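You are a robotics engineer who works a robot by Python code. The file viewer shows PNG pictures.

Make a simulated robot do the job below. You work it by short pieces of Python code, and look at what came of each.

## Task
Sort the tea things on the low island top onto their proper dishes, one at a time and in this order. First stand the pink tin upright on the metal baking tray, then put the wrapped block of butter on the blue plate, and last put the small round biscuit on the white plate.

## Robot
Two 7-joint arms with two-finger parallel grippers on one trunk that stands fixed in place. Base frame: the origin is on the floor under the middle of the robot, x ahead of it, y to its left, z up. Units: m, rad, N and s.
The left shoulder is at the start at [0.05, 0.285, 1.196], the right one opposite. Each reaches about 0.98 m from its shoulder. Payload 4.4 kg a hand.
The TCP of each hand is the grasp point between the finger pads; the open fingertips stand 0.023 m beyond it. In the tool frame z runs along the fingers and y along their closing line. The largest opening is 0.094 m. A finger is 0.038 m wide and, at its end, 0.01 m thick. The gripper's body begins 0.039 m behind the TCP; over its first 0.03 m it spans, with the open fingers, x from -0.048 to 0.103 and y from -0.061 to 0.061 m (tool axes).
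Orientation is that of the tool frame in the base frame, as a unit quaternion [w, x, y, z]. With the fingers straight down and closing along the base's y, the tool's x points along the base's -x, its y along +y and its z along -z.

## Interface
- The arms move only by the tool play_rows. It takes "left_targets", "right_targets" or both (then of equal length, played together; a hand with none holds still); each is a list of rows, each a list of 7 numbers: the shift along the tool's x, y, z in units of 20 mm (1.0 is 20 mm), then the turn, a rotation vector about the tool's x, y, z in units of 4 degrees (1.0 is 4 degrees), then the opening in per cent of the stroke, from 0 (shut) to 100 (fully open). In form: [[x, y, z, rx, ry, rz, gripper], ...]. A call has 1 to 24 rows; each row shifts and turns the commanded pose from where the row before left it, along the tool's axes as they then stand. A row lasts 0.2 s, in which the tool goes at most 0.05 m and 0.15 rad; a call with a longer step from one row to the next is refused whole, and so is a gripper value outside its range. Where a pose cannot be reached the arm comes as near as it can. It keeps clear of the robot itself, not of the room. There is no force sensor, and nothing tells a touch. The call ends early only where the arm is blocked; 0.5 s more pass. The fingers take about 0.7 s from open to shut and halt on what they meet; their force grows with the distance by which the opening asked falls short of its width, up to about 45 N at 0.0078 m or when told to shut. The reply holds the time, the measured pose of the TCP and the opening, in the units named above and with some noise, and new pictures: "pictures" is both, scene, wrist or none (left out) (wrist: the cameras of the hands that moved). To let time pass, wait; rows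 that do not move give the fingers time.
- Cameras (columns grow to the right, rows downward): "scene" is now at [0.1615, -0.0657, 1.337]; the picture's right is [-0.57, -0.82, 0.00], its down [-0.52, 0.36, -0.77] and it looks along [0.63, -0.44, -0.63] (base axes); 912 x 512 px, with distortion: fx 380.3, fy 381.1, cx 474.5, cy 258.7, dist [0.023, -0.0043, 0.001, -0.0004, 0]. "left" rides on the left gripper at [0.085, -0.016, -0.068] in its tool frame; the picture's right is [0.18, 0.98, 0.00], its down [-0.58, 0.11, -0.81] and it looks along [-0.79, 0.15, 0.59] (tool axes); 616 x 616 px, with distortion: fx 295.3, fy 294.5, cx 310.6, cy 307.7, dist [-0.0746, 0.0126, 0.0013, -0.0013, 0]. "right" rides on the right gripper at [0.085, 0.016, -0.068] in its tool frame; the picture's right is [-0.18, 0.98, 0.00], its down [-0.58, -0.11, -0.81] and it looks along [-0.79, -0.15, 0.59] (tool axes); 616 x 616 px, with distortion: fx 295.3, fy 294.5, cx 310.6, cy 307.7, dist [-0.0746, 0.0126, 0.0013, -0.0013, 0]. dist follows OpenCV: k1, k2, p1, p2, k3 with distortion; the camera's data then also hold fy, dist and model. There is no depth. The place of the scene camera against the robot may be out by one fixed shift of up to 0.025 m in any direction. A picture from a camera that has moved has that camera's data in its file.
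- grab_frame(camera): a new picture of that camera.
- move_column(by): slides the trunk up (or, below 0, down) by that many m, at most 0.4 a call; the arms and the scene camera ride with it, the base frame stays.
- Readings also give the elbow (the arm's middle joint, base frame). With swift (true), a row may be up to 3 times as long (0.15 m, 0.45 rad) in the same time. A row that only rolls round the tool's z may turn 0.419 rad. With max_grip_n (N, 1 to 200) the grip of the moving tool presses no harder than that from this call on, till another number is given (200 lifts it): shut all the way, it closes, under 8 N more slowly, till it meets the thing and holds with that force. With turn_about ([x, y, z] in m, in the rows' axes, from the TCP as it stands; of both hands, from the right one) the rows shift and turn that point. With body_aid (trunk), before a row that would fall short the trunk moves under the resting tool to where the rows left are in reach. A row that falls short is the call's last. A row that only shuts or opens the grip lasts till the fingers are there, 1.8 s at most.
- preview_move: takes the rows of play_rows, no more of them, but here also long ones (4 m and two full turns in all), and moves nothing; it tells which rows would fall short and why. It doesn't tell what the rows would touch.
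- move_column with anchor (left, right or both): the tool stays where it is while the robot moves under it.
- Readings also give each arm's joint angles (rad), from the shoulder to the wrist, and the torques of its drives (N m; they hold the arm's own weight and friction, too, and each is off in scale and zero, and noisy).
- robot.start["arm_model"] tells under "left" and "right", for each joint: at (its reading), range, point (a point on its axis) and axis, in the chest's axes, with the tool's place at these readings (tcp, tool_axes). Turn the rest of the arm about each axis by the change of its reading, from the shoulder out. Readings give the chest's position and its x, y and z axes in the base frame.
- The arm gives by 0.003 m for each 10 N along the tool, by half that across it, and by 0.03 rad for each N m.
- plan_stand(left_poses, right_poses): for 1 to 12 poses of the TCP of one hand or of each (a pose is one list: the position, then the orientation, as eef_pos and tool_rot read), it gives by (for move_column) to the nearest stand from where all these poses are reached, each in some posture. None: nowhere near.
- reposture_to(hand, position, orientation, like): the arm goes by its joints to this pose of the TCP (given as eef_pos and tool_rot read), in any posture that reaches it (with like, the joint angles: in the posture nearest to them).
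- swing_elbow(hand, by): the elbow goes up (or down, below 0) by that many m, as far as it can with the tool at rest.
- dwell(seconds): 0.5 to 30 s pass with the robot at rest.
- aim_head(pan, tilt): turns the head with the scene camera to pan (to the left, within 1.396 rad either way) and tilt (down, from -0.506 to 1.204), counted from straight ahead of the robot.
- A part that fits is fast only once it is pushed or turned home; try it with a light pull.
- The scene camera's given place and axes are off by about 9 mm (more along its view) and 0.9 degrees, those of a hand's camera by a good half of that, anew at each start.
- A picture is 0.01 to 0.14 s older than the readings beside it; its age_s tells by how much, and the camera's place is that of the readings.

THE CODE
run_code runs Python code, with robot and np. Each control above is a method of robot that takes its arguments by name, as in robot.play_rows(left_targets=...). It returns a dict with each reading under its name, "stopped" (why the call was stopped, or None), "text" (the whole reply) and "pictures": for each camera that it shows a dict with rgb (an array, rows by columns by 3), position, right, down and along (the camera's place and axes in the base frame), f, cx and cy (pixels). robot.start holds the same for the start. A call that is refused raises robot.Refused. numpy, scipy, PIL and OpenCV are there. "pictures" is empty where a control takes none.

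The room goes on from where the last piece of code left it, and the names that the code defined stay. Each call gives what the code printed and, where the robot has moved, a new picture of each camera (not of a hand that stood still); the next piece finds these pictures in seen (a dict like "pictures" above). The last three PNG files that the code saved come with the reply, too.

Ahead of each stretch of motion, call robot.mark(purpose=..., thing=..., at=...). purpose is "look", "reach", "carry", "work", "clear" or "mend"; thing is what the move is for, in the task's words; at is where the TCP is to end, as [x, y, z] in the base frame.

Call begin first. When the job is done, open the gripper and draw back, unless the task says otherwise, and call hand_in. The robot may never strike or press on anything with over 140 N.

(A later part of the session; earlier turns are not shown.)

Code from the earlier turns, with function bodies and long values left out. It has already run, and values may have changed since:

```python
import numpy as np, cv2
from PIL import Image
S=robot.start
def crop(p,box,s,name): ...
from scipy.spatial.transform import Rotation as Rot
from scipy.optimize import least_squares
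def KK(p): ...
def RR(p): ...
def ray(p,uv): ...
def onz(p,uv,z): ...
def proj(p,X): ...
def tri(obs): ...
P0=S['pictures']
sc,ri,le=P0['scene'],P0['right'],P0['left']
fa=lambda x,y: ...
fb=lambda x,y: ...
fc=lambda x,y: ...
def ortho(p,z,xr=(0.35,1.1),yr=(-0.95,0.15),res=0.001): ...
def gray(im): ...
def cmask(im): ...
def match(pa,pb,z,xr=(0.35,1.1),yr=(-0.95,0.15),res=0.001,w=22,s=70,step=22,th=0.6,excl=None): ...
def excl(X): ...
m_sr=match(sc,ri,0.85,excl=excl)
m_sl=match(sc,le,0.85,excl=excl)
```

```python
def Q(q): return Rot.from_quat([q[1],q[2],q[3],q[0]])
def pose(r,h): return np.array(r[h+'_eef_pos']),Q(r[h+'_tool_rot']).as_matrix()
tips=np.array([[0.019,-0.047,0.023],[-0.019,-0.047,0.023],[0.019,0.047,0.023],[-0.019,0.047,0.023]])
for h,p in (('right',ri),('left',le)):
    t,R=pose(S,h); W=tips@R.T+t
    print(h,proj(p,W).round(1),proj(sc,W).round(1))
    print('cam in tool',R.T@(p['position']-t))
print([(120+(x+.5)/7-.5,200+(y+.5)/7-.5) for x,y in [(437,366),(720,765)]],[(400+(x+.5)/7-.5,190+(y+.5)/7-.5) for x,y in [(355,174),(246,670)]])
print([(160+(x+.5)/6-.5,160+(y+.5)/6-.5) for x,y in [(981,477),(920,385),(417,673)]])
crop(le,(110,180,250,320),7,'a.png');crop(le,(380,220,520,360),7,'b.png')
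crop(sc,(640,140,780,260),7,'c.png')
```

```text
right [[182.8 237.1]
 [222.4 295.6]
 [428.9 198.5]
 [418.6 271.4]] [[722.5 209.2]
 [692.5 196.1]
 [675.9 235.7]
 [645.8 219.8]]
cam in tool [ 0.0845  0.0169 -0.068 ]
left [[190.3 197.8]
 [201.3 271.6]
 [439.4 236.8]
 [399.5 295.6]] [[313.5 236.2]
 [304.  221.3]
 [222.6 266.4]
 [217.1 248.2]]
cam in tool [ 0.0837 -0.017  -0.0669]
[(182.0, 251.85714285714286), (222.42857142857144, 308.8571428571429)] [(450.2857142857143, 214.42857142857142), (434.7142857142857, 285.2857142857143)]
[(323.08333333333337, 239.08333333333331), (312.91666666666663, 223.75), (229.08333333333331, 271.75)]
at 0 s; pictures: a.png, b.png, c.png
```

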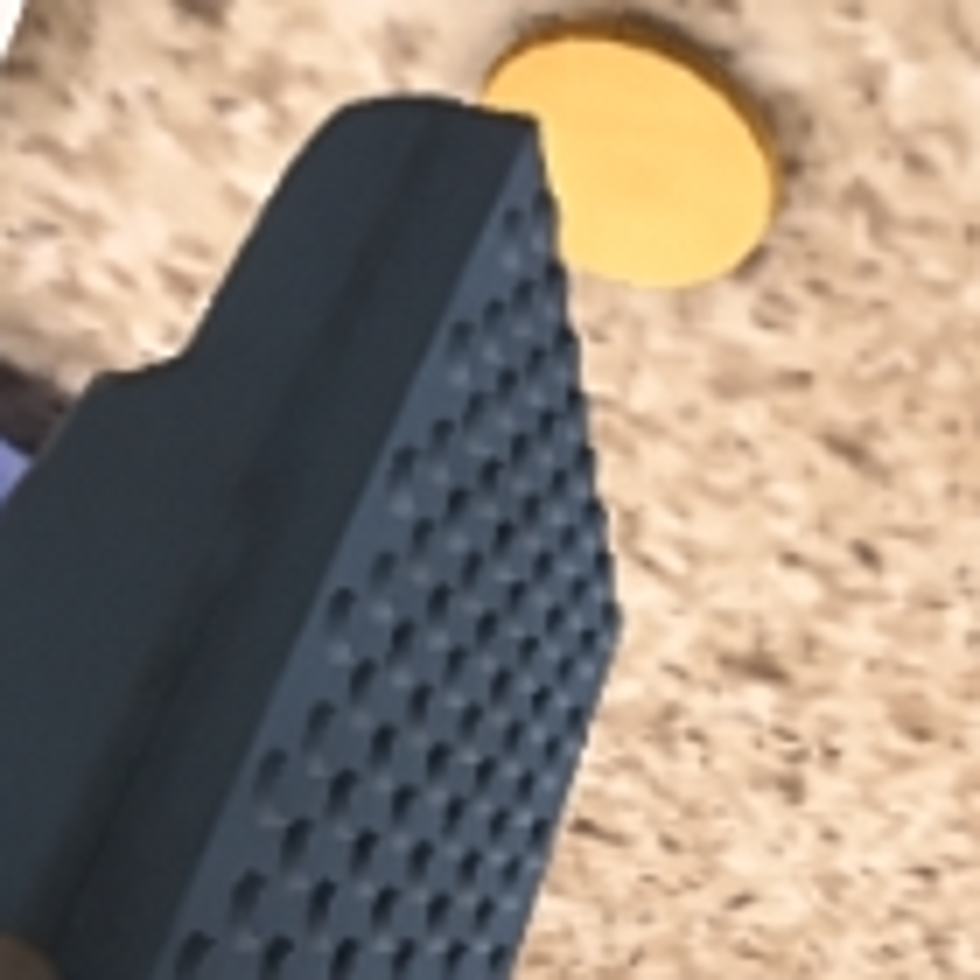

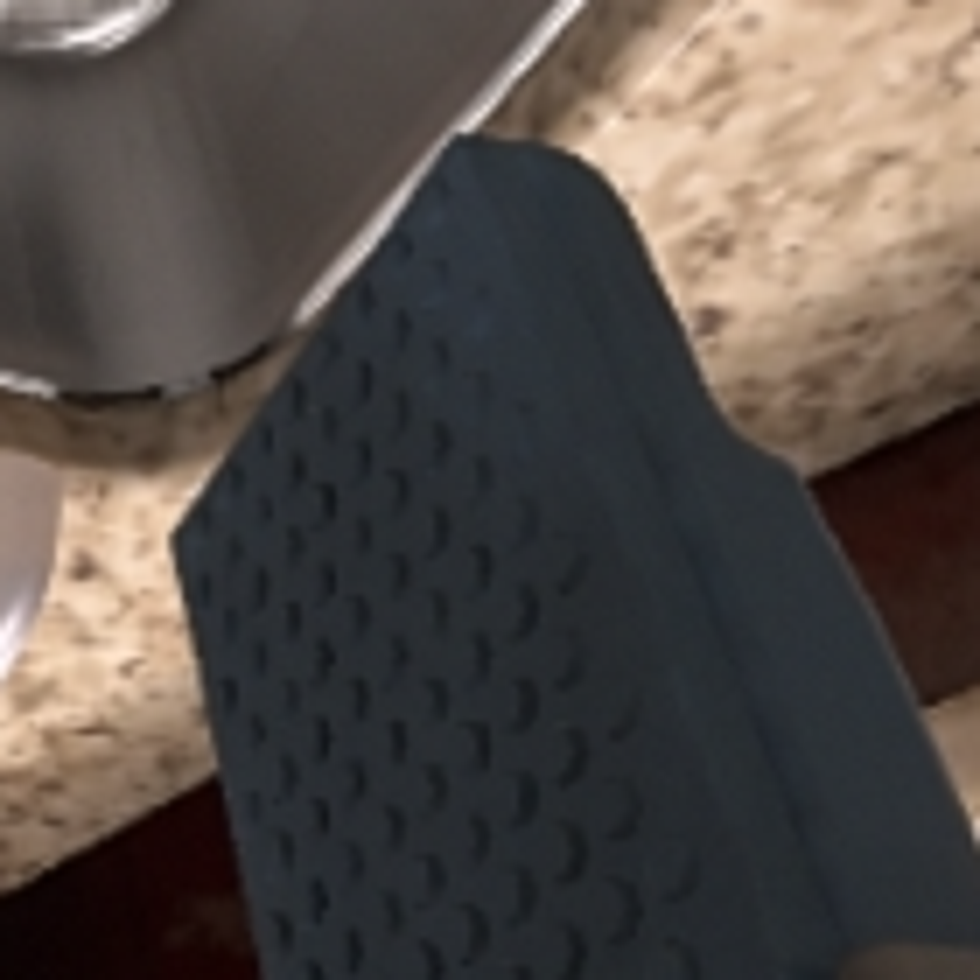

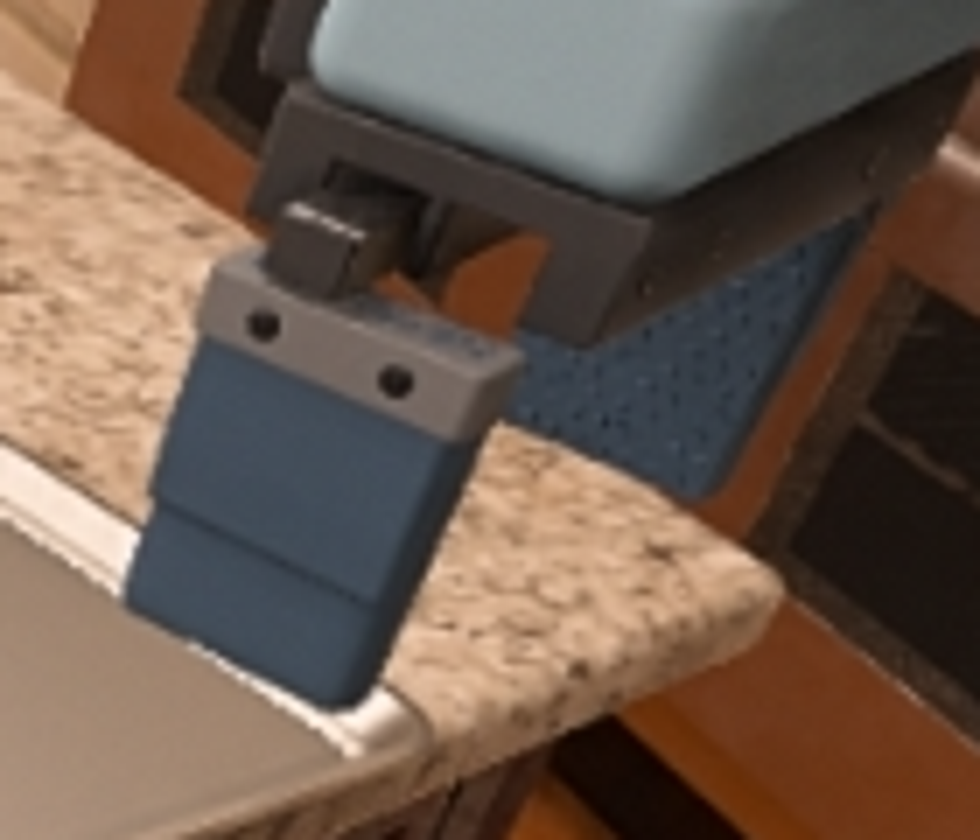

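```python
def f7(x0,y0,s,x,y): return (x0+(x+.5)/s-.5,y0+(y+.5)/s-.5)
tip_ri=np.array([f7(120,200,7,437,366),f7(120,200,7,720,765),f7(400,190,7,355,174),f7(400,190,7,246,670)])
tip_le=np.array([f7(110,180,7,539,118),f7(110,180,7,623,620),f7(380,220,7,457,135),f7(380,220,7,171,537)])
def adj(p,d):
    # d: shift (camera axes), rotvec (camera axes)
    q=dict(p);R=RR(p);q['position']=p['position']+R@d[:3];R2=R@Rot.from_rotvec(d[3:6]).as_matrix()
    q['right'],q['down'],q['along']=R2.T;return q
def rays(p,uv):
    n=cv2.undistortPointsIter(np.array(uv,float).reshape(-1,1,2),KK(p),np.array(p['dist'],float),None,None,(3,50,1e-10))[:,0]
    return np.c_[n,np.ones(len(n))]@RR(p).T
def onzs(p,uv,z):
    d=rays(p,uv);return p['position']+d*((z-p['position'][2])/d[:,2])[:,None]
def good(m,th=0.8):
    m=[q for q in m if q[4]>th];return np.array([q[0] for q in m]),np.array([q[1] for q in m])
A1,B1=good(m_sr);A2,B2=good(m_sl)
tr,Rr=pose(S,'right');tl,Rl=pose(S,'left')
def res(x):
    s,r,l=adj(sc,x[:6]),adj(ri,x[6:12]),adj(le,x[12:18]);z=x[18]
    tp=np.array([[x[19],-x[20],x[21]],[-x[19],-x[20],x[21]],[x[19],x[20],x[21]],[-x[19],x[20],x[21]]])
    Wr=tp@Rr.T+tr;Wl=tp@Rl.T+tl
    o=[((proj(r,onzs(s,A1,z))-B1)/0.5).ravel(),((proj(l,onzs(s,A2,z))-B2)/0.5).ravel(),
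       ((proj(r,Wr)-tip_ri)/0.7).ravel(),((proj(l,Wl)-tip_le)/0.7).ravel(),
       ((proj(s,Wl[:3])-np.array([(323.08,239.08),(312.9,223.75),(229.08,271.75)]))/1.0).ravel(),
       ((proj(s,Wr[[0,2]])-np.array([f7(640,140,7,705,505),f7(640,140,7,368,700)]))/1.5).ravel(),
       x[:3]/0.015,x[3:6]/0.01,x[6:9]/0.004,x[9:12]/0.006,x[12:15]/0.004,x[15:18]/0.006,
       (x[19:22]-[0.019,0.047,0.023])/0.0007]
    return np.concatenate(o)
x0=np.r_[np.zeros(18),0.85,0.019,0.047,0.023]
sol=least_squares(res,x0,loss='soft_l1',x_scale=0.01)
x=sol.x;np.set_printoptions(suppress=True,linewidth=150)
print(x[:18].reshape(3,6).round(4),x[18:].round(4))
r=res(x);print(np.sqrt(np.mean(r[:-47]**2)),r[-47:].round(1))
J=sol.jac;print(np.sqrt(np.diag(np.linalg.inv(J.T@J))).round(4))
dS,dR,dL=x[:6],x[6:12],x[12:18];ZC=x[18]
s2,r2,l2=adj(sc,dS),adj(ri,dR),adj(le,dL)
print('biscuit',tri([(s2,fa(174,836)),(l2,fc(800,812))]))
print('butter top far-left',tri([(s2,fa(614,618)),(l2,fc(188,748)),(r2,fb(597,525))]))
print('butter top far-right',tri([(s2,fa(765,548)),(r2,fb(402,537))]))
print('butter top near-right',tri([(s2,fa(937,700)),(r2,fb(425,337))]))
print('butter bot near-right',tri([(s2,fa(935,795)),(r2,fb(397,225))]))
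print('butter bot near-left',tri([(s2,fa(783,862)),(l2,fc(72,262))]))
print('butter bot far-left',tri([(s2,fa(620,700)),(l2,fc(260,675))]))
print('barcode',tri([(s2,fa(574,407)),(l2,fc(218,1046)),(r2,fb(357,707))]))
print('label top left',tri([(s2,fa(467,297)),(l2,fc(258,1187)),(r2,fb(500,848))]))
print('label bot left',tri([(s2,fa(488,476)),(l2,fc(346,1022)),(r2,fb(462,657))]))
print('dark spot',tri([(s2,fa(408,797)),(l2,fc(551,712))]))
print('dark spot2',tri([(s2,fa(955,543)),(r2,fb(70,468))]))
```

```text
[[-0.0143 -0.0039  0.0086  0.0018  0.0013  0.0013]
 [-0.0029 -0.0063  0.0069  0.0048 -0.0023 -0.0083]
 [ 0.0002 -0.0004  0.002  -0.0029 -0.004  -0.0107]] [0.8497 0.0183 0.048  0.0228]
1.1630381178619247 [ 0.2  0.  -0.3 -0.2  0.1 -0.4 -0.1  0.6  0.4 -0.4 -0.4  1.1 -0.3  0.1  0.3 -0.4 -0.1  0.3  0.2  0.8  0.1 -0.5 -1.  -0.3 -0.1 -0.3 -1.  -0.3  0.6
  0.2  0.1  0.1 -0.7 -1.6  1.7  0.8 -0.4 -1.4  0.1 -0.1  0.5 -0.5 -0.7 -1.8 -1.   1.4 -0.3]
[0.0007 0.0009 0.001  0.0012 0.0012 0.0007 0.0002 0.0006 0.0011 0.001  0.0012 0.0008 0.0003 0.0006 0.0011 0.0016 0.0016 0.0012 0.0012 0.0002 0.0004
 0.0007]
biscuit (array([ 0.7299, -0.1836,  0.8582]), [0.0007, 0.0007])
butter top far-left (array([ 0.7093, -0.3315,  0.8943]), [0.002, 0.0006, 0.0026])
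butter top far-right (array([ 0.7076, -0.3888,  0.8967]), [0.0005, 0.0005])
butter top near-right (array([ 0.6126, -0.3897,  0.8953]), [0.0006, 0.0006])
butter bot near-right (array([ 0.6125, -0.3896,  0.8571]), [0.0008, 0.0008])
butter bot near-left (array([ 0.6115, -0.3308,  0.8578]), [0.0011, 0.0011])
butter bot far-left (array([ 0.7077, -0.33  ,  0.8592]), [0.0002, 0.0002])
barcode (array([ 0.8432, -0.3915,  0.8828]), [0.0005, 0.0003, 0.0004])
label top left (array([ 0.845 , -0.3531,  0.9391]), [0.0015, 0.0013, 0.0004])
label bot left (array([ 0.8394, -0.3521,  0.8685]), [0.0007, 0.0007, 0.0004])
dark spot (array([ 0.7117, -0.2537,  0.8522]), [0.0002, 0.0002])
dark spot2 (array([ 0.7275, -0.4841,  0.8481]), [0.0013, 0.0013])
at 0 s; pictures: none, as the robot has not moved
```

```python
def blend(ps,z,xr,yr,res=0.0004,grid=0.02):
    ims=[ortho(p,z,xr,yr,res) for p in ps]
    out=[]
    for im in ims:
        im=im.copy()
        for xx in np.arange(np.ceil(xr[0]/grid)*grid,xr[1],grid):
            i=int(round((xr[1]-xx)/res));cv2.line(im,(0,i),(im.shape[1],i),(0,255,0),1);cv2.putText(im,'%.2f'%xx,(2,i-2),0,0.4,(0,0,0),1)
        for yy in np.arange(np.ceil(yr[0]/grid)*grid,yr[1],grid):
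            j=int(round((yr[1]-yy)/res));cv2.line(im,(j,0),(j,im.shape[0]),(0,255,0),1);cv2.putText(im,'%.2f'%yy,(j+1,12),0,0.35,(0,0,0),1)
        out.append(im)
    return np.hstack(out)
Image.fromarray(blend([s2,r2,l2],0.857,(0.80,0.96),(-0.46,-0.30))).save('a.png')
Image.fromarray(blend([s2,r2,l2],0.968,(0.80,0.96),(-0.46,-0.30))).save('b.png')
Image.fromarray(blend([s2,r2,l2],0.868,(0.52,1.0),(-0.5,-0.24),0.0006)).save('c.png')
```

```text
at 0 s; pictures: a.png, b.png, c.png
```

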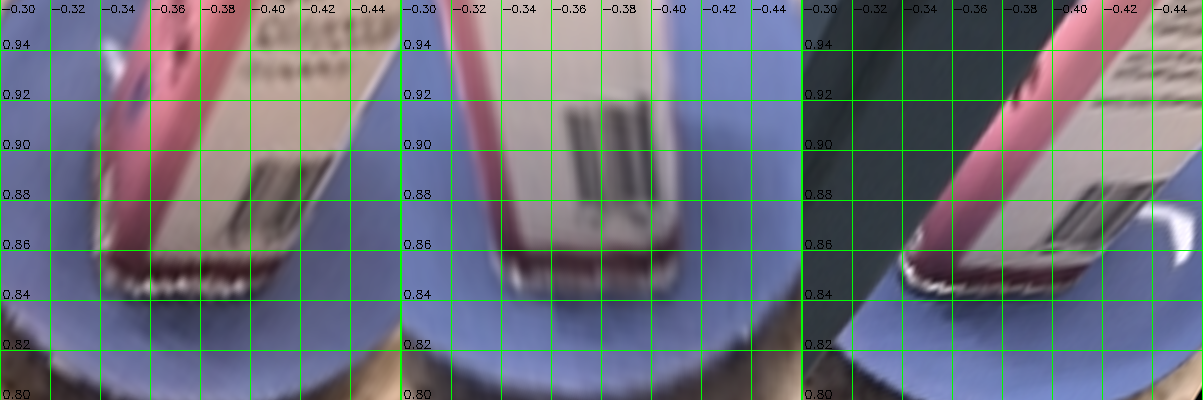

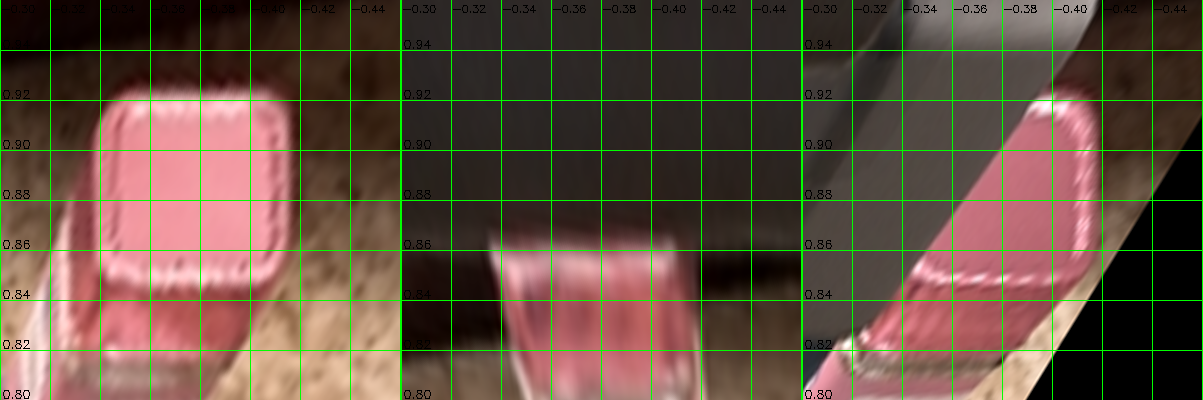

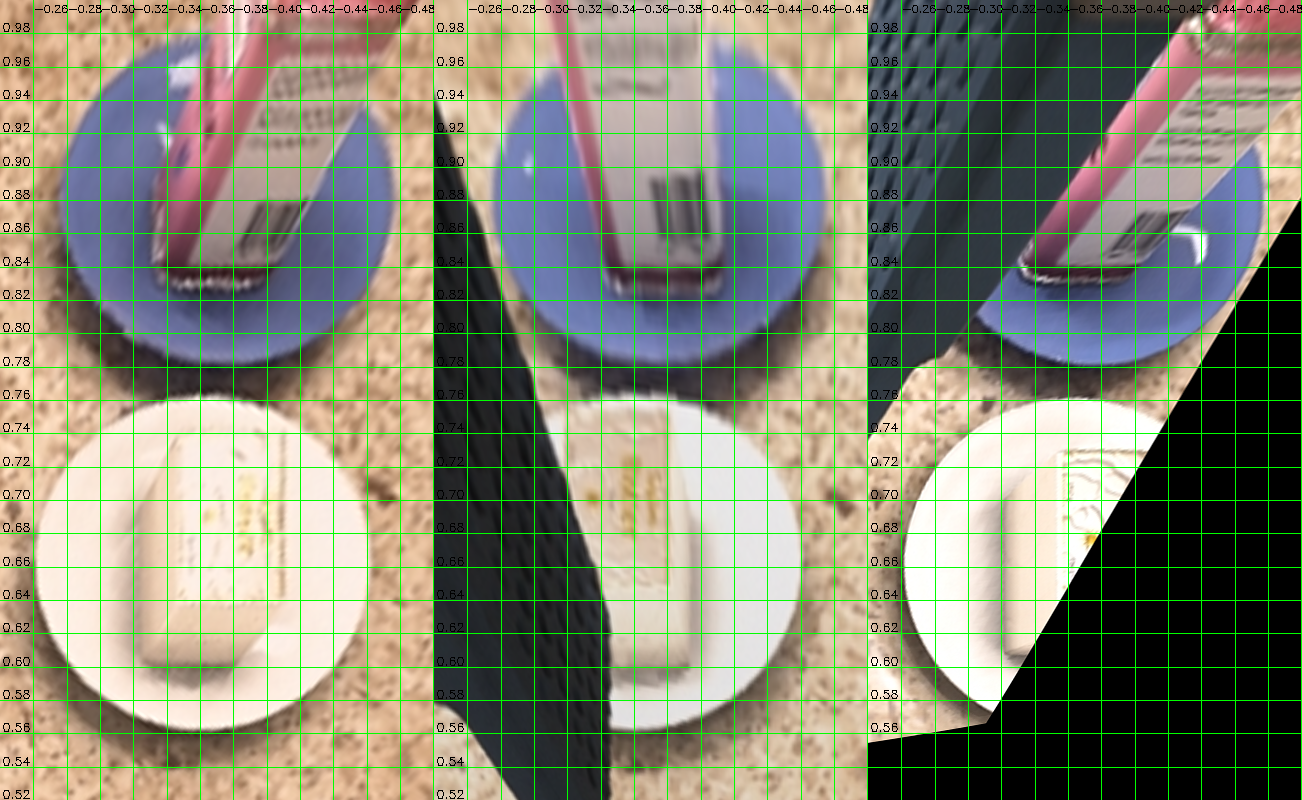

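```python
print('bar corner',tri([(s2,(651,73)),(r2,(55,432))]))
ft=lambda x,y:f7(480,150,4,x,y); fr=lambda x,y:f7(60,180,4,x,y)
print('tray rim far-left',tri([(s2,ft(97,158)),(r2,fr(968,708))]))
print('tray rim near-left',tri([(s2,ft(485,520)),(r2,fr(930,155))]))
print('tray floor far-left',tri([(s2,ft(122,174)),(r2,fr(943,684))]))
print('tray floor near-right',tri([(s2,ft(842,390)),(r2,fr(208,170))]))
for z in (1.0,1.03,1.06):
    print(z,[onz(s2,uv,z).round(3) for uv in [(310,152),(420,126),(540,98),(648,73)]])
Image.fromarray(blend([s2,r2],0.853,(0.38,0.90),(-0.92,-0.52),0.0007,0.04)).save('a.png')
Image.fromarray(blend([s2,l2],0.858,(0.68,0.78),(-0.24,-0.13),0.0002,0.01)).save('b.png')
crop(sc,(280,20,680,220),3,'c.png')
```

```text
bar corner (array([ 1.0771, -1.5059,  0.9597]), [0.0014, 0.0014])
tray rim far-left (array([ 0.8242, -0.6022,  0.8712]), [0.0007, 0.0007])
tray rim near-left (array([ 0.4636, -0.5383,  0.8708]), [0.0006, 0.0006])
tray floor far-left (array([ 0.8138, -0.6144,  0.8607]), [0.0006, 0.0006])
tray floor near-right (array([ 0.4345, -0.7828,  0.8541]), [0.0002, 0.0002])
1.0 [array([ 1.001, -0.215,  1.   ]), array([ 1.003, -0.478,  1.   ]), array([ 0.999, -0.864,  1.   ]), array([ 0.989, -1.347,  1.   ])]
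1.03 [array([ 0.927, -0.201,  1.03 ]), array([ 0.929, -0.44 ,  1.03 ]), array([ 0.925, -0.792,  1.03 ]), array([ 0.916, -1.232,  1.03 ])]
1.06 [array([ 0.854, -0.187,  1.06 ]), array([ 0.855, -0.403,  1.06 ]), array([ 0.852, -0.72 ,  1.06 ]), array([ 0.843, -1.116,  1.06 ])]
at 0 s; pictures: a.png, b.png, c.png
```

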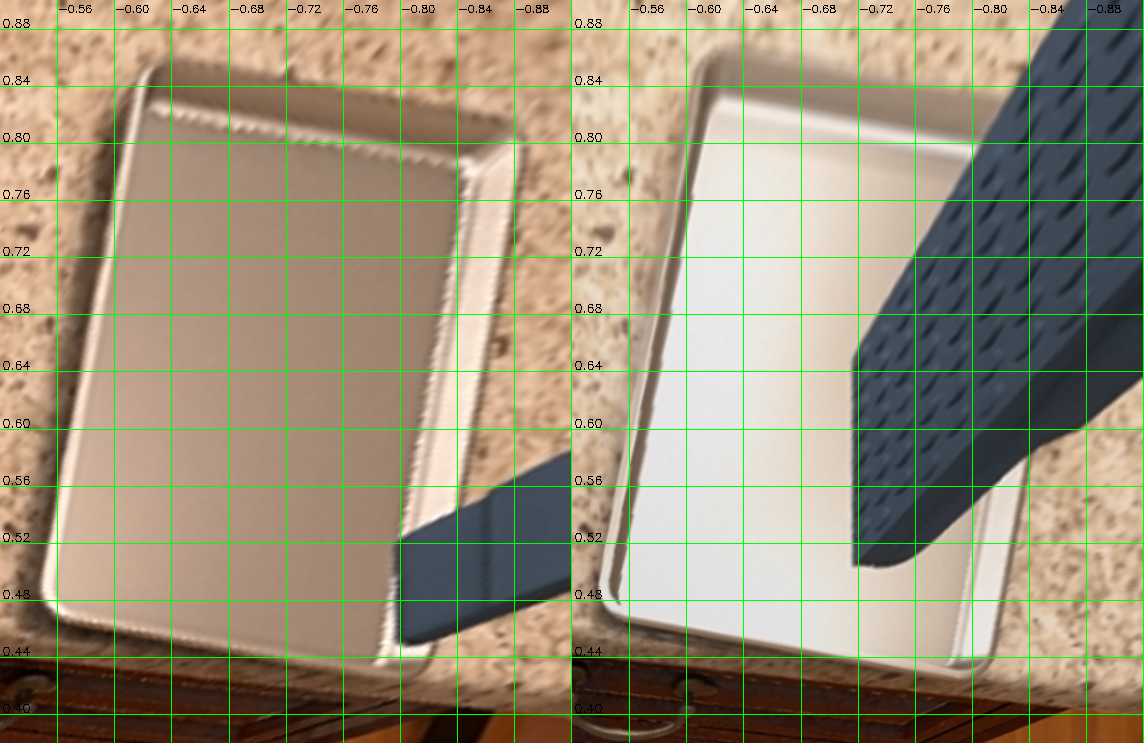

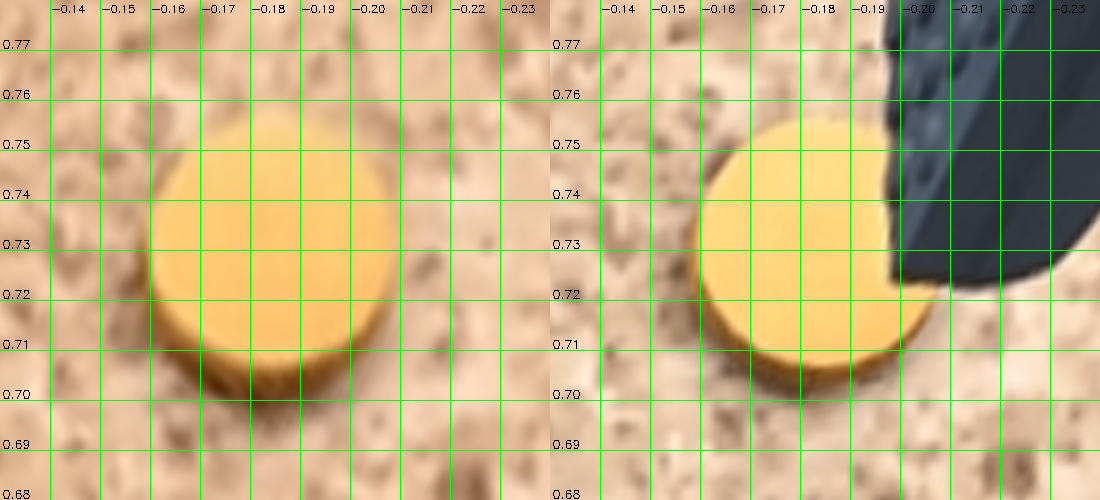

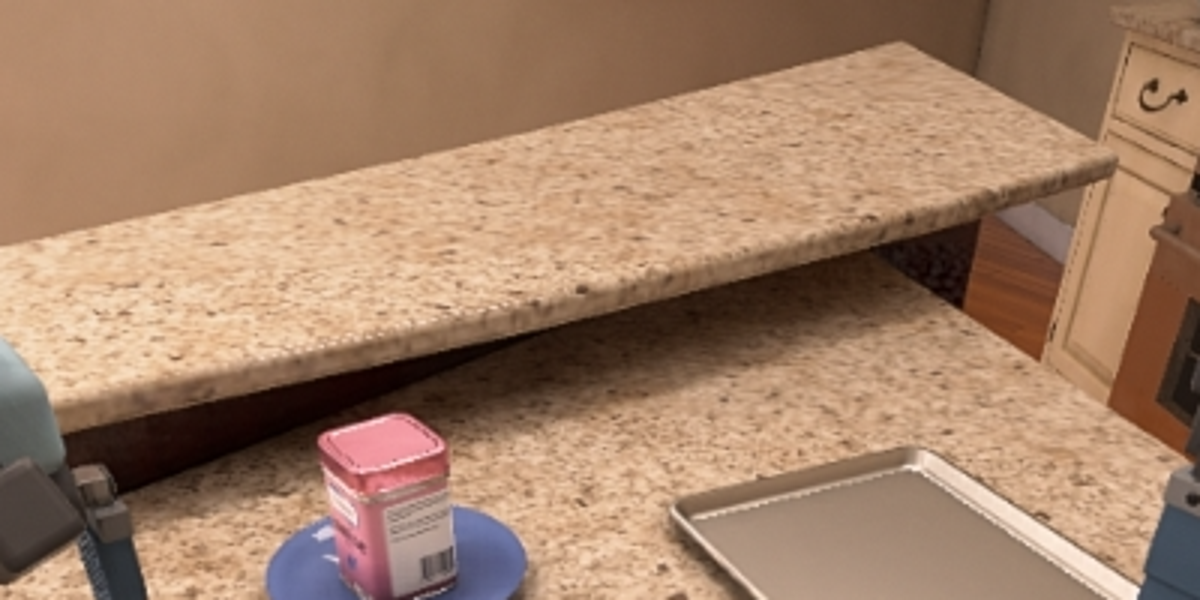

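```python
from scipy.interpolate import CubicSpline, PchipInterpolator
from scipy.spatial.transform import Slerp
R0=np.diag([-1.,1,-1])
def ORI(tilt,yaw=0): return Rot.from_euler('z',yaw,degrees=True).as_matrix()@Rot.from_euler('y',-tilt,degrees=True).as_matrix()@R0
def quat(R):
    q=Rot.from_matrix(R).as_quat();return [q[3],q[0],q[1],q[2]]
cmd={'p':np.array([0.3327,-0.4866,1.115]),'R':R0.copy(),'g':100.}
def path(wps,R1=None,g1=None,vmax=0.042,acc=0.012,blendr=0.06,rwin=(0,1),gwin=(0,1),vend=None,start=None):
    c=start or cmd
    pts=[c['p']]+[np.array(w,float) for w in wps]
    dense=[pts[0]]
    for k in range(1,len(pts)-1):
        a,b,d=pts[k-1],pts[k],pts[k+1]
        la,ld=np.linalg.norm(a-b),np.linalg.norm(d-b)
        ra=min(blendr,la*(0.8 if k==1 else 0.5));rd=min(blendr,ld*(0.8 if k==len(pts)-2 else 0.5))
        A=b+(a-b)/la*ra;D=b+(d-b)/ld*rd
        for t in np.linspace(0,1,30): dense.append((1-t)**2*A+2*t*(1-t)*b+t*t*D)
    dense.append(pts[-1]);dense=np.array(dense)
    s=np.r_[0,np.cumsum(np.linalg.norm(np.diff(dense,axis=0),axis=1))];L=s[-1]
    ss=np.linspace(0,L,2001);mid=(ss[1:]+ss[:-1])/2
    ae=acc if vend is None else vend
    v=np.minimum(vmax,np.minimum(np.sqrt(2*acc*mid),np.sqrt(2*ae*(L-mid))))
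    T=np.r_[0,np.cumsum(np.diff(ss)/v)];n=int(np.ceil(T[-1]))
    si=np.interp(np.linspace(0,T[-1],n+1)[1:],T,ss)
    Ps=np.stack([np.interp(si,s,dense[:,i]) for i in range(3)],1)
    R1=c['R'] if R1 is None else R1;g1=c['g'] if g1 is None else g1
    sm=lambda u,w:(lambda t:t*t*(3-2*t))(np.clip((u-w[0])/(w[1]-w[0]),0,1))
    rv=Rot.from_matrix(c['R'].T@R1).as_rotvec()
    return [(P,c['R']@Rot.from_rotvec(rv*sm(u/L,rwin)).as_matrix(),c['g']+(g1-c['g'])*sm(u/L,gwin)) for P,u in zip(Ps,si)]
def rows(traj,start=None):
    c=start or cmd;p,R=c['p'],c['R'];out=[]
    for P,Rn,g in traj:
        out.append([*map(float,R.T@(P-p)/0.02),*map(float,Rot.from_matrix(R.T@Rn).as_rotvec()/np.radians(4)),float(np.clip(g,0,100))]);p,R=P,Rn
    return out
LOG=[]
def play(traj,**k):
    global last
    assert len(traj)<=24,len(traj)
    last=robot.play_rows(right_targets=rows(traj),**k)
    cmd['p'],cmd['R'],cmd['g']=traj[-1]
    t,R=pose(last,'right');LOG.append(last)
    print('n',len(traj),'stopped',last['stopped'],'pos',t,'err',(t-cmd['p']).round(4),'rot err deg',np.degrees(Rot.from_matrix(R@cmd['R'].T).as_rotvec()).round(2),'open',last['right_opening'],'elbow',last['right_elbow'])
    print('q',last['right_joint angles'],'tau',last['right_joint torques'],'chest',last['chest position'])
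    return last
RT=ORI(20)
G_tin=np.array([0.878,-0.376,0.949])
pre=G_tin-RT[:,2]*0.095
tj=path([[0.74,-0.385,1.10],pre],RT,blendr=0.12)
print(len(tj),pre)
long=[(pre,RT,100),(G_tin,RT,100),(G_tin+[-0.01,0,0.05],RT,100),(np.array([0.64,-0.69,1.0]),ORI(20,-10),100),(np.array([0.64,-0.69,0.945]),ORI(20,-10),100),(np.array([0.64,-0.69,1.03]),ORI(20,-10),100),
 (np.array([0.64,-0.36,0.98]),RT,100),(np.array([0.66,-0.36,0.888]),RT,100),(np.array([0.66,-0.36,0.94]),RT,100),(np.array([0.875,-0.376,0.94]),RT,100),(np.array([0.875,-0.376,0.888]),RT,100),(np.array([0.85,-0.376,0.97]),RT,100),
 (np.array([0.731,-0.184,0.95]),R0,100),(np.array([0.731,-0.184,0.874]),R0,100),(np.array([0.731,-0.184,0.93]),R0,100),(np.array([0.662,-0.361,0.93]),R0,100),(np.array([0.662,-0.361,0.882]),R0,100)]
print(robot.preview_move(right_targets=rows(tj))['text'])
print(robot.preview_move(right_targets=rows(long))['text'])
for z in (0.94,0.97,1.0): print(z,onz(l2,(20,386),z),onz(s2,f7(280,20,3,300,385),z))
```

```text
17 [ 0.84550809 -0.376       1.0382708 ]
right hand would fall short: row 15, 16, 17 (row 15: joint 1, 2 at its end (1 is at the shoulder); short by 0.025 m and 0.0 rad; another posture of the arm reaches the last pose; with body_aid the robot looks for a place from which the rows are in reach)
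right hand would fall short: row 1, 2, 3, 4, 10, 11, 12, 13, 14, 15, 16, 17 (row 1: joint 1, 2 at its end (1 is at the shoulder); short by 0.051 m and 0.035 rad; another posture of the arm reaches the last pose; with body_aid the robot looks for a place from which the rows are in reach)
0.94 [ 1.24207015 -0.63574727  0.94      ] [ 1.07423113 -0.39460303  0.94      ]
0.97 [ 1.14275095 -0.56233365  0.97      ] [ 1.00603188 -0.36910215  0.97      ]
1.0 [ 1.04343174 -0.48892002  1.        ] [ 0.93783263 -0.34360127  1.        ]
at 0 s; pictures: scene
```

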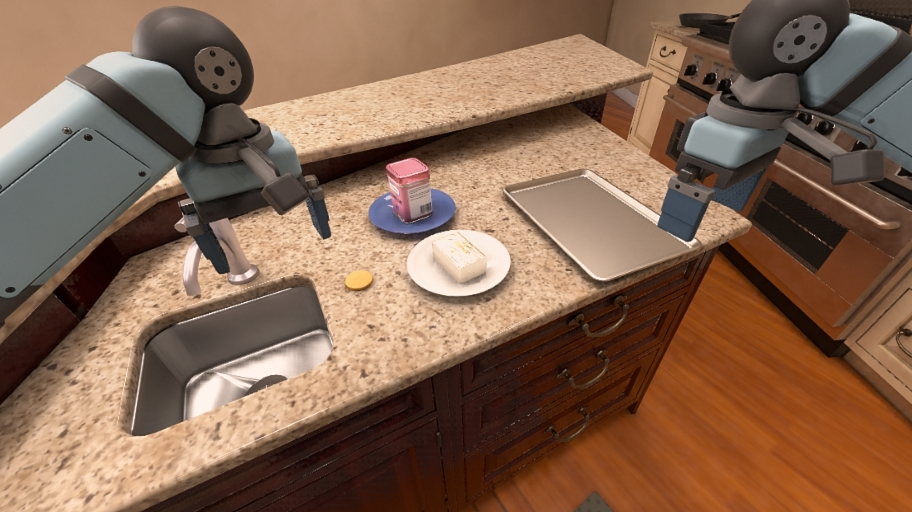

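```python
AM=S['arm_model']
def fk(q,h='right',chest=np.array([0,0,1.196])):
    m=AM[h];R=np.eye(3);t=np.zeros(3);pts=[]
    for i in range(7):
        a=np.array(m['axis'][i]);a=a/np.linalg.norm(a);p=np.array(m['point'][i]);pts.append(R@p+t+chest)
        Ri=Rot.from_rotvec(a*(q[i]-m['at'][i])).as_matrix();t=t+R@(p-Ri@p);R=R@Ri
    return R@np.array(m['tcp'])+t+chest,R@np.array(m['tool_axes']).T,np.array(pts)
rng=np.array(AM['right']['range'])
def ik(P,R,q0,w=0.002,ez=None):
    def f(q):
        p,Rr_,pts=fk(q);o=[(p-P)*10,Rot.from_matrix(Rr_@R.T).as_rotvec()*2,w*(q-q0)]
        if ez is not None:o.append([(pts[3][2]-ez)*1])
        return np.concatenate(o)
    s=least_squares(f,np.clip(q0,rng[:,0]+1e-3,rng[:,1]-1e-3),bounds=(rng[:,0],rng[:,1]));p,Rr_,pts=fk(s.x)
    return s.x,np.linalg.norm(p-P),pts
q=np.array(AM['right']['at'])
for P,R,g in tj:
    q,e,pts=ik(P,R,q,0.02);print(P.round(3),q.round(2),round(e,4),pts[3].round(3))
print()
for ez in (1.15,1.1,1.05,1.0):
    q,e,pts=ik(pre,RT,np.array([1.2,0.4,1.0,0.8,-1,-1.4,0]),ez=ez);print(ez,q.round(2),round(e,4),pts[3].round(3))
    q,e,pts=ik(pre,RT,np.array([1.2,0.4,-1.0,0.8,1,-1.4,0]),ez=ez);print(ez,q.round(2),round(e,4),pts[3].round(3))
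crop(le,(0,320,616,480),2,'a.png');crop(ri,(20,340,616,470),2,'b.png')
```

```text
[ 0.339 -0.485  1.115] [-0.3   1.35  0.68  2.33  1.67 -1.99  0.67] 0.0 [ 0.041 -0.697  1.114]
[ 0.355 -0.481  1.114] [-0.3   1.42  0.63  2.3   1.68 -1.91  0.68] 0.0 [ 0.049 -0.702  1.141]
[ 0.382 -0.474  1.113] [-0.34  1.54  0.59  2.25  1.7  -1.77  0.68] 0.0 [ 0.065 -0.705  1.189]
[ 0.419 -0.465  1.112] [-0.42  1.7   0.58  2.18  1.74 -1.61  0.68] 0.0 [ 0.092 -0.7    1.248]
[ 0.458 -0.455  1.11 ] [-0.52  1.83  0.6   2.11  1.77 -1.47  0.67] 0.0 [ 0.124 -0.688  1.292]
[ 0.497 -0.446  1.109] [-0.61  1.94  0.63  2.03  1.79 -1.37  0.66] 0.0 [ 0.157 -0.672  1.321]
[ 0.535 -0.436  1.108] [-0.69  2.04  0.66  1.94  1.81 -1.28  0.65] 0.0 [ 0.189 -0.655  1.34 ]
[ 0.574 -0.426  1.106] [-0.76  2.12  0.7   1.86  1.82 -1.21  0.64] 0.0 [ 0.219 -0.637  1.352]
[ 0.613 -0.417  1.105] [-0.83  2.2   0.73  1.77  1.83 -1.15  0.63] 0.0 [ 0.249 -0.618  1.359]
[ 0.652 -0.407  1.103] [-0.89  2.27  0.76  1.67  1.84 -1.1   0.61] 0.0 [ 0.277 -0.598  1.361]
[ 0.69  -0.399  1.098] [-0.96  2.34  0.78  1.56  1.85 -1.06  0.59] 0.0 [ 0.305 -0.577  1.359]
[ 0.729 -0.391  1.09 ] [-1.03  2.41  0.81  1.44  1.87 -1.02  0.55] 0.0 [ 0.332 -0.556  1.351]
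[ 0.766 -0.385  1.078] [-1.1   2.47  0.84  1.32  1.89 -0.99  0.51] 0.0 [ 0.358 -0.533  1.337]
[ 0.801 -0.38   1.063] [-1.15  2.56  0.8   1.18  1.97 -0.94  0.44] 0.0 [ 0.383 -0.504  1.329]
[ 0.826 -0.378  1.05 ] [-1.15  2.57  0.76  1.18  1.99 -0.85  0.43] 0.0175 [ 0.384 -0.502  1.329]
[ 0.84  -0.376  1.041] [-1.15  2.57  0.74  1.18  2.   -0.8   0.43] 0.0296 [ 0.384 -0.502  1.329]
[ 0.846 -0.376  1.038] [-1.15  2.57  0.74  1.18  2.   -0.78  0.43] 0.0341 [ 0.384 -0.502  1.329]

1.15 [ 1.44 -0.33  1.3   0.96 -1.14 -1.4  -0.61] 0.0 [ 0.451 -0.167  1.15 ]
1.15 [ 1.43  0.57 -1.27  0.96  1.22 -1.36  0.36] 0.0 [ 0.41  -0.497  1.15 ]
1.1 [ 1.31 -0.27  0.98  0.96 -0.87 -1.52 -0.53] 0.0 [ 0.448 -0.189  1.1  ]
1.1 [ 1.28  0.51 -0.91  0.96  0.95 -1.49  0.29] 0.0 [ 0.413 -0.475  1.1  ]
1.05 [ 1.17 -0.14  0.58  0.96 -0.5  -1.65 -0.38] 0.0 [ 0.441 -0.238  1.05 ]
1.05 [ 1.15  0.36 -0.48  0.96  0.59 -1.62  0.15] 0.0 [ 0.418 -0.426  1.05 ]
1.0 [ 1.09  0.11  0.06  0.96  0.04 -1.71 -0.11] 0.0003 [ 0.43  -0.331  1.021]
1.0 [ 1.09  0.11  0.05  0.96  0.04 -1.71 -0.11] 0.0003 [ 0.429 -0.332  1.021]
at 0 s; pictures: a.png, b.png
```

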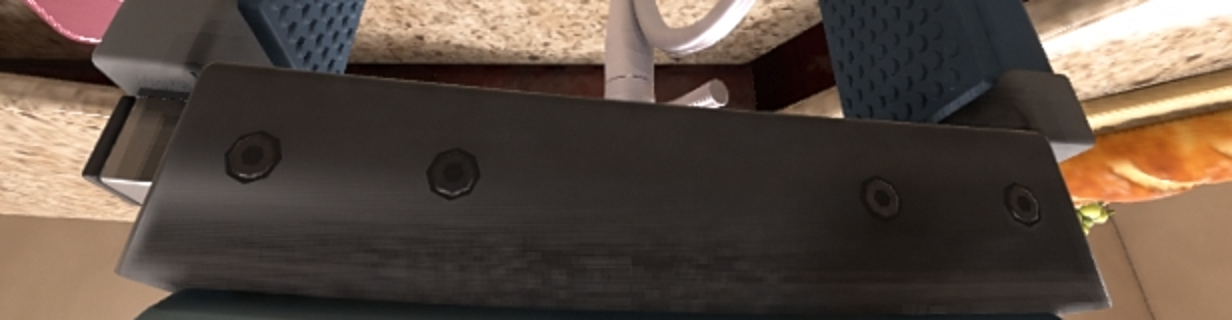

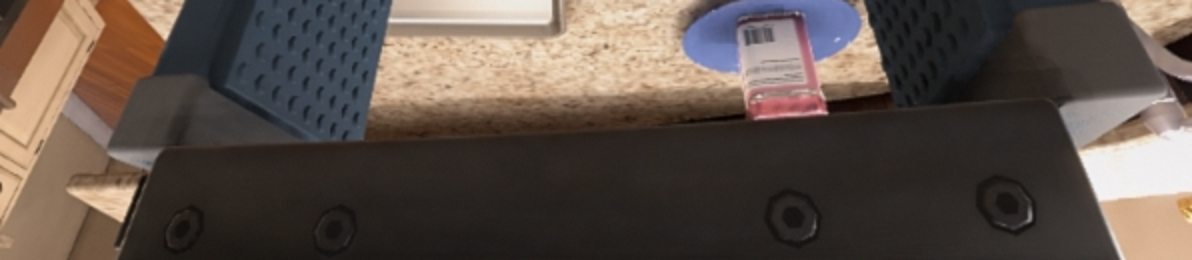

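```python
print([ (z,onz(l2,(20,358),z).round(3)) for z in (0.92,0.94,0.97)])
q0=np.array(AM['right']['at'])
pre=G_tin-RT[:,2]*0.12
for ez in (1.1,1.05):
    q1,e,pts=ik(pre,RT,np.array([1.2,0.4,-1.0,0.8,1,-1.4,0]),ez=ez);print(pre,q1.round(2))
    for u in np.linspace(0,1,11):
        p,R,pts=fk(q0+(q1-q0)*u);print(round(u,1),p.round(3),R[:,2].round(2),R[:,1].round(2),'elb',pts[3].round(2),'wr',pts[5].round(2))
for name,t in dict(earlytilt=path([[0.74,-0.385,1.10],pre],RT,blendr=0.12,rwin=(0,0.3)),straight=path([pre],RT,rwin=(0,0.4)),low=path([[0.5,-0.45,1.04],pre],RT,rwin=(0,0.4),blendr=0.12),tilt30=path([pre],ORI(35),rwin=(0,0.4))).items():
    print(name,len(t),robot.preview_move(right_targets=rows(t))['text'])
```

```text
[(0.92, array([ 1.12 , -0.576,  0.92 ])), (0.94, array([ 1.069, -0.536,  0.94 ])), (0.97, array([ 0.993, -0.476,  0.97 ]))]
[ 0.83695758 -0.376       1.06176311] [ 1.28  0.51 -0.85  1.01  0.92 -1.55  0.3 ]
0.0 [ 0.333 -0.487  1.115] [ 0. -0. -1.] [ 0.  1. -0.] elb [ 0.04 -0.7   1.11] wr [ 0.33 -0.49  1.28]
0.1 [ 0.375 -0.514  1.1  ] [ 0.06  0.11 -0.99] [0.09 0.99 0.11] elb [ 0.05 -0.69  1.07] wr [ 0.37 -0.53  1.26]
0.2 [ 0.42  -0.535  1.078] [ 0.11  0.2  -0.97] [0.15 0.97 0.21] elb [ 0.07 -0.67  1.04] wr [ 0.4  -0.57  1.24]
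0.3 [ 0.469 -0.545  1.052] [ 0.16  0.26 -0.95] [0.18 0.94 0.29] elb [ 0.1  -0.66  1.01] wr [ 0.44 -0.59  1.21]
0.4 [ 0.522 -0.543  1.027] [ 0.19  0.31 -0.93] [0.2  0.92 0.34] elb [ 0.14 -0.64  0.99] wr [ 0.49 -0.59  1.18]
0.5 [ 0.578 -0.529  1.006] [ 0.2   0.33 -0.92] [0.19 0.91 0.37] elb [ 0.19 -0.62  0.98] wr [ 0.55 -0.58  1.16]
0.6 [ 0.636 -0.503  0.993] [ 0.22  0.33 -0.92] [0.17 0.92 0.37] elb [ 0.24 -0.59  0.98] wr [ 0.6  -0.56  1.14]
0.7 [ 0.692 -0.471  0.991] [ 0.23  0.29 -0.93] [0.13 0.94 0.33] elb [ 0.29 -0.57  0.99] wr [ 0.66 -0.52  1.14]
0.8 [ 0.745 -0.436  1.   ] [ 0.25  0.23 -0.94] [0.08 0.96 0.25] elb [ 0.33 -0.54  1.02] wr [ 0.71 -0.47  1.15]
0.9 [ 0.794 -0.403  1.024] [ 0.29  0.13 -0.95] [0.04 0.99 0.15] elb [ 0.38 -0.51  1.05] wr [ 0.75 -0.42  1.18]
1.0 [ 0.837 -0.376  1.062] [ 0.34  0.   -0.94] [-0.  1.  0.] elb [ 0.41 -0.48  1.1 ] wr [ 0.78 -0.38  1.21]
[ 0.83695758 -0.376       1.06176311] [ 1.15  0.36 -0.43  1.01  0.55 -1.69  0.14]
0.0 [ 0.333 -0.487  1.115] [ 0. -0. -1.] [ 0.  1. -0.] elb [ 0.04 -0.7   1.11] wr [ 0.33 -0.49  1.28]
0.1 [ 0.375 -0.524  1.105] [ 0.09  0.08 -0.99] [0.1  0.99 0.09] elb [ 0.05 -0.68  1.06] wr [ 0.36 -0.54  1.27]
0.2 [ 0.417 -0.556  1.086] [ 0.17  0.15 -0.97] [0.18 0.97 0.18] elb [ 0.07 -0.67  1.03] wr [ 0.39 -0.58  1.24]
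0.3 [ 0.463 -0.578  1.062] [ 0.23  0.2  -0.95] [0.23 0.94 0.25] elb [ 0.1  -0.65  0.99] wr [ 0.43 -0.61  1.22]
0.4 [ 0.513 -0.586  1.036] [ 0.27  0.23 -0.93] [0.25 0.92 0.3 ] elb [ 0.14 -0.63  0.97] wr [ 0.47 -0.62  1.19]
0.5 [ 0.569 -0.579  1.013] [ 0.29  0.25 -0.92] [0.25 0.91 0.33] elb [ 0.18 -0.6   0.95] wr [ 0.52 -0.62  1.16]
0.6 [ 0.628 -0.557  0.997] [ 0.3   0.25 -0.92] [0.23 0.92 0.33] elb [ 0.23 -0.57  0.95] wr [ 0.58 -0.6   1.15]
0.7 [ 0.687 -0.522  0.993] [ 0.3   0.23 -0.92] [0.19 0.94 0.3 ] elb [ 0.29 -0.54  0.95] wr [ 0.64 -0.56  1.14]
0.8 [ 0.743 -0.477  1.001] [ 0.3   0.18 -0.93] [0.14 0.96 0.23] elb [ 0.34 -0.5   0.98] wr [ 0.69 -0.51  1.15]
0.9 [ 0.794 -0.427  1.024] [ 0.31  0.11 -0.94] [0.07 0.99 0.14] elb [ 0.38 -0.46  1.01] wr [ 0.74 -0.44  1.18]
1.0 [ 0.837 -0.376  1.062] [ 0.34  0.   -0.94] [-0.  1.  0.] elb [ 0.42 -0.42  1.05] wr [ 0.78 -0.38  1.21]
earlytilt 16 right hand would fall short: row 14, 15, 16 (row 14: joint 1, 2 at its end (1 is at the shoulder); short by 0.007 m and 0.0 rad; another posture of the arm reaches the last pose; with body_aid the robot looks for a place from which the rows are in reach)
straight 16 right hand would fall short: row 14, 15, 16 (row 14: joint 1, 2 at its end (1 is at the shoulder); short by 0.007 m and 0.0 rad; another posture of the arm reaches the last pose; with body_aid the robot looks for a place from which the rows are in reach)
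low 16 right hand would fall short: row 14, 15, 16 (row 14: joint 1, 2 at its end (1 is at the shoulder); short by 0.008 m and 0.0 rad; another posture of the arm reaches the last pose; with body_aid the robot looks for a place from which the rows are in reach)
tilt30 16 every row is in reach
at 0 s; pictures: scene
```

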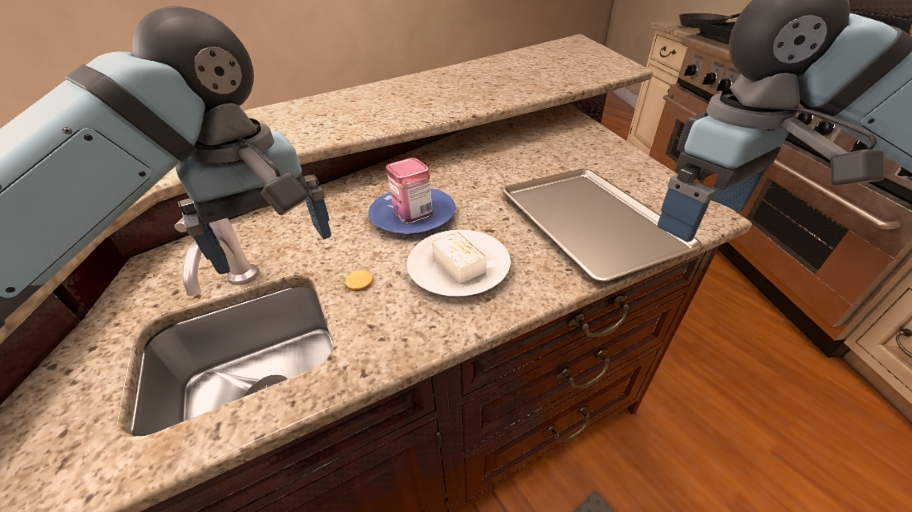

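```python
for d in (0.10,0.12):
  pre=G_tin-RT[:,2]*d
  for ez in (1.10,1.12,1.14,1.16):
    q1,e,pts=ik(pre,RT,np.array([1.2,0.4,-1.0,0.8,1,-1.4,0]),ez=ez)
    PP=np.array([fk(q0+(q1-q0)*u)[0] for u in np.linspace(0,1,21)])
    print(d,ez,q1.round(2),'sink',round(pre[2]-PP[:,2].min(),3),'minz',PP[:,2].min().round(3),'ymin',PP[:,1].min().round(3),PP[17].round(3),PP[19].round(3))
pre=G_tin-RT[:,2]*0.10
q1,e,pts=ik(pre,RT,np.array([1.2,0.4,-1.0,0.8,1,-1.4,0]),ez=1.12)
q=q1
for P,R,g in long[1:]:
    q,e,pts=ik(P,R,q,0.02);print(P.round(3),q.round(2),round(e,4),pts[3].round(3))
```

```text
0.1 1.1 [ 1.28  0.51 -0.89  0.97  0.94 -1.5   0.29] sink 0.067 minz 0.976 ymin -0.544 [ 0.776 -0.415  0.993] [ 0.823 -0.387  1.022]
0.1 1.12 [ 1.34  0.54 -1.04  0.97  1.06 -1.45  0.33] sink 0.07 minz 0.973 ymin -0.533 [ 0.776 -0.403  0.99 ] [ 0.822 -0.382  1.021]
0.1 1.14 [ 1.4   0.57 -1.18  0.97  1.16 -1.4   0.35] sink 0.074 minz 0.969 ymin -0.523 [ 0.775 -0.39   0.987] [ 0.822 -0.377  1.019]
0.1 1.16 [ 1.46  0.58 -1.32  0.97  1.26 -1.34  0.37] sink 0.078 minz 0.965 ymin -0.514 [ 0.774 -0.378  0.983] [ 0.821 -0.373  1.017]
0.12 1.1 [ 1.28  0.51 -0.85  1.01  0.92 -1.55  0.3 ] sink 0.071 minz 0.991 ymin -0.546 [ 0.77  -0.419  1.01 ] [ 0.816 -0.389  1.041]
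0.12 1.12 [ 1.33  0.55 -0.99  1.01  1.03 -1.5   0.33] sink 0.073 minz 0.988 ymin -0.534 [ 0.77  -0.407  1.008] [ 0.816 -0.384  1.04 ]
0.12 1.14 [ 1.39  0.58 -1.13  1.01  1.13 -1.45  0.36] sink 0.076 minz 0.985 ymin -0.524 [ 0.77  -0.395  1.006] [ 0.816 -0.379  1.038]
0.12 1.16 [ 1.45  0.6  -1.27  1.01  1.23 -1.39  0.38] sink 0.08 minz 0.982 ymin -0.515 [ 0.769 -0.383  1.002] [ 0.815 -0.375  1.037]
[ 0.878 -0.376  0.949] [ 1.28  0.42 -1.06  0.7   1.03 -1.27  0.22] 0.0 [ 0.427 -0.44   1.095]
[ 0.868 -0.376  0.999] [ 1.32  0.47 -1.05  0.81  1.04 -1.36  0.26] 0.0 [ 0.423 -0.459  1.11 ]
[ 0.64 -0.69  1.  ] [ 1.08  1.25 -1.01  1.34  1.33 -1.28  0.23] 0.0 [ 0.185 -0.678  1.135]
[ 0.64  -0.69   0.945] [ 1.    1.24 -1.04  1.32  1.32 -1.18  0.23] 0.0 [ 0.186 -0.676  1.121]
[ 0.64 -0.69  1.03] [ 1.12  1.25 -0.99  1.35  1.33 -1.34  0.22] 0.0 [ 0.187 -0.679  1.142]
[ 0.64 -0.36  0.98] [ 1.09  0.96 -1.09  1.79  1.08 -1.45  0.75] 0.0 [ 0.282 -0.618  1.085]
[ 0.66  -0.36   0.888] [ 0.99  0.9  -1.15  1.67  0.99 -1.29  0.73] 0.0 [ 0.286 -0.602  1.052]
[ 0.66 -0.36  0.94] [ 1.05  0.91 -1.12  1.71  1.04 -1.38  0.73] 0.0 [ 0.29  -0.606  1.07 ]
[ 0.875 -0.376  0.94 ] [ 1.29  0.44 -1.12  0.72  1.08 -1.24  0.23] 0.0 [ 0.425 -0.446  1.095]
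[ 0.875 -0.376  0.888] [ 1.24  0.4  -1.13  0.64  1.07 -1.16  0.2 ] 0.0 [ 0.425 -0.433  1.075]
[ 0.85  -0.376  0.97 ] [ 1.28  0.53 -1.12  0.91  1.08 -1.32  0.32] 0.0 [ 0.409 -0.481  1.098]
[ 0.731 -0.184  0.95 ] [ 1.23  0.41 -1.18  1.23  1.19 -1.69  0.73] 0.0 [ 0.422 -0.436  1.072]
[ 0.731 -0.184  0.874] [ 1.15  0.39 -1.22  1.17  1.15 -1.58  0.7 ] 0.0 [ 0.414 -0.428  1.041]
[ 0.731 -0.184  0.93 ] [ 1.21  0.41 -1.19  1.21  1.18 -1.66  0.73] 0.0 [ 0.42  -0.435  1.064]
[ 0.662 -0.361  0.93 ] [ 1.12  0.81 -1.14  1.51  1.26 -1.64  0.62] 0.0 [ 0.325 -0.577  1.071]
[ 0.662 -0.361  0.882] [ 1.06  0.8  -1.16  1.47  1.22 -1.57  0.6 ] 0.0 [ 0.322 -0.572  1.053]
at 0 s; pictures: none, as the robot has not moved
```

```python
pre=G_tin-RT[:,2]*0.12
q1,e,pts=ik(pre,RT,np.array([1.2,0.4,-1.0,0.8,1,-1.4,0]),ez=1.10)
robot.mark(purpose="reach",thing="pink tin",at=G_tin.tolist())
try:
    last=robot.reposture_to(hand='right',position=pre.tolist(),orientation=[float(v) for v in quat(RT)],like=q1.tolist())
    print(last['text']);cmd.update(p=pre.copy(),R=RT.copy())
except robot.Refused as ex: print('refused',ex)
```

```text
clock: 4.3
left_eef_pos: [0.5837, -0.0717, 1.0983]
left_tool_rot: [0.0, 0.0, 1.0, 0.0]
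left_opening: 0.0941
left_joint angles: [1.314, 0.007, -1.063, 1.424, 1.211, -2.012, 1.269]
left_joint torques: [27.72, -2.13, 10.49, 3.59, 0.22, -0.05, -0.54]
left_elbow: [0.4596, 0.2699, 1.0979]
right_eef_pos: [0.8373, -0.3766, 1.0607]
right_tool_rot: [0.174, -0.002, 0.985, 0.003]
right_opening: 0.0939
right_joint angles: [1.264, 0.499, -0.805, 1.007, 0.887, -1.567, 0.281]
right_joint torques: [27.75, 1.67, 11.59, 5.0, -0.24, 0.13, -0.21]
right_elbow: [0.4095, -0.4748, 1.0958]
trunk travel left (down, up): [-0.275, 0.288]
chest position: [-0.0007, 0.0, 1.1933]
chest axes: [[1.0, 0.0001, -0.0001], [-0.0001, 1.0, 0.0001], [0.0001, -0.0001, 1.0]]
head pan, tilt: [-0.609, 0.686]
at 4 s; pictures: scene, right
```

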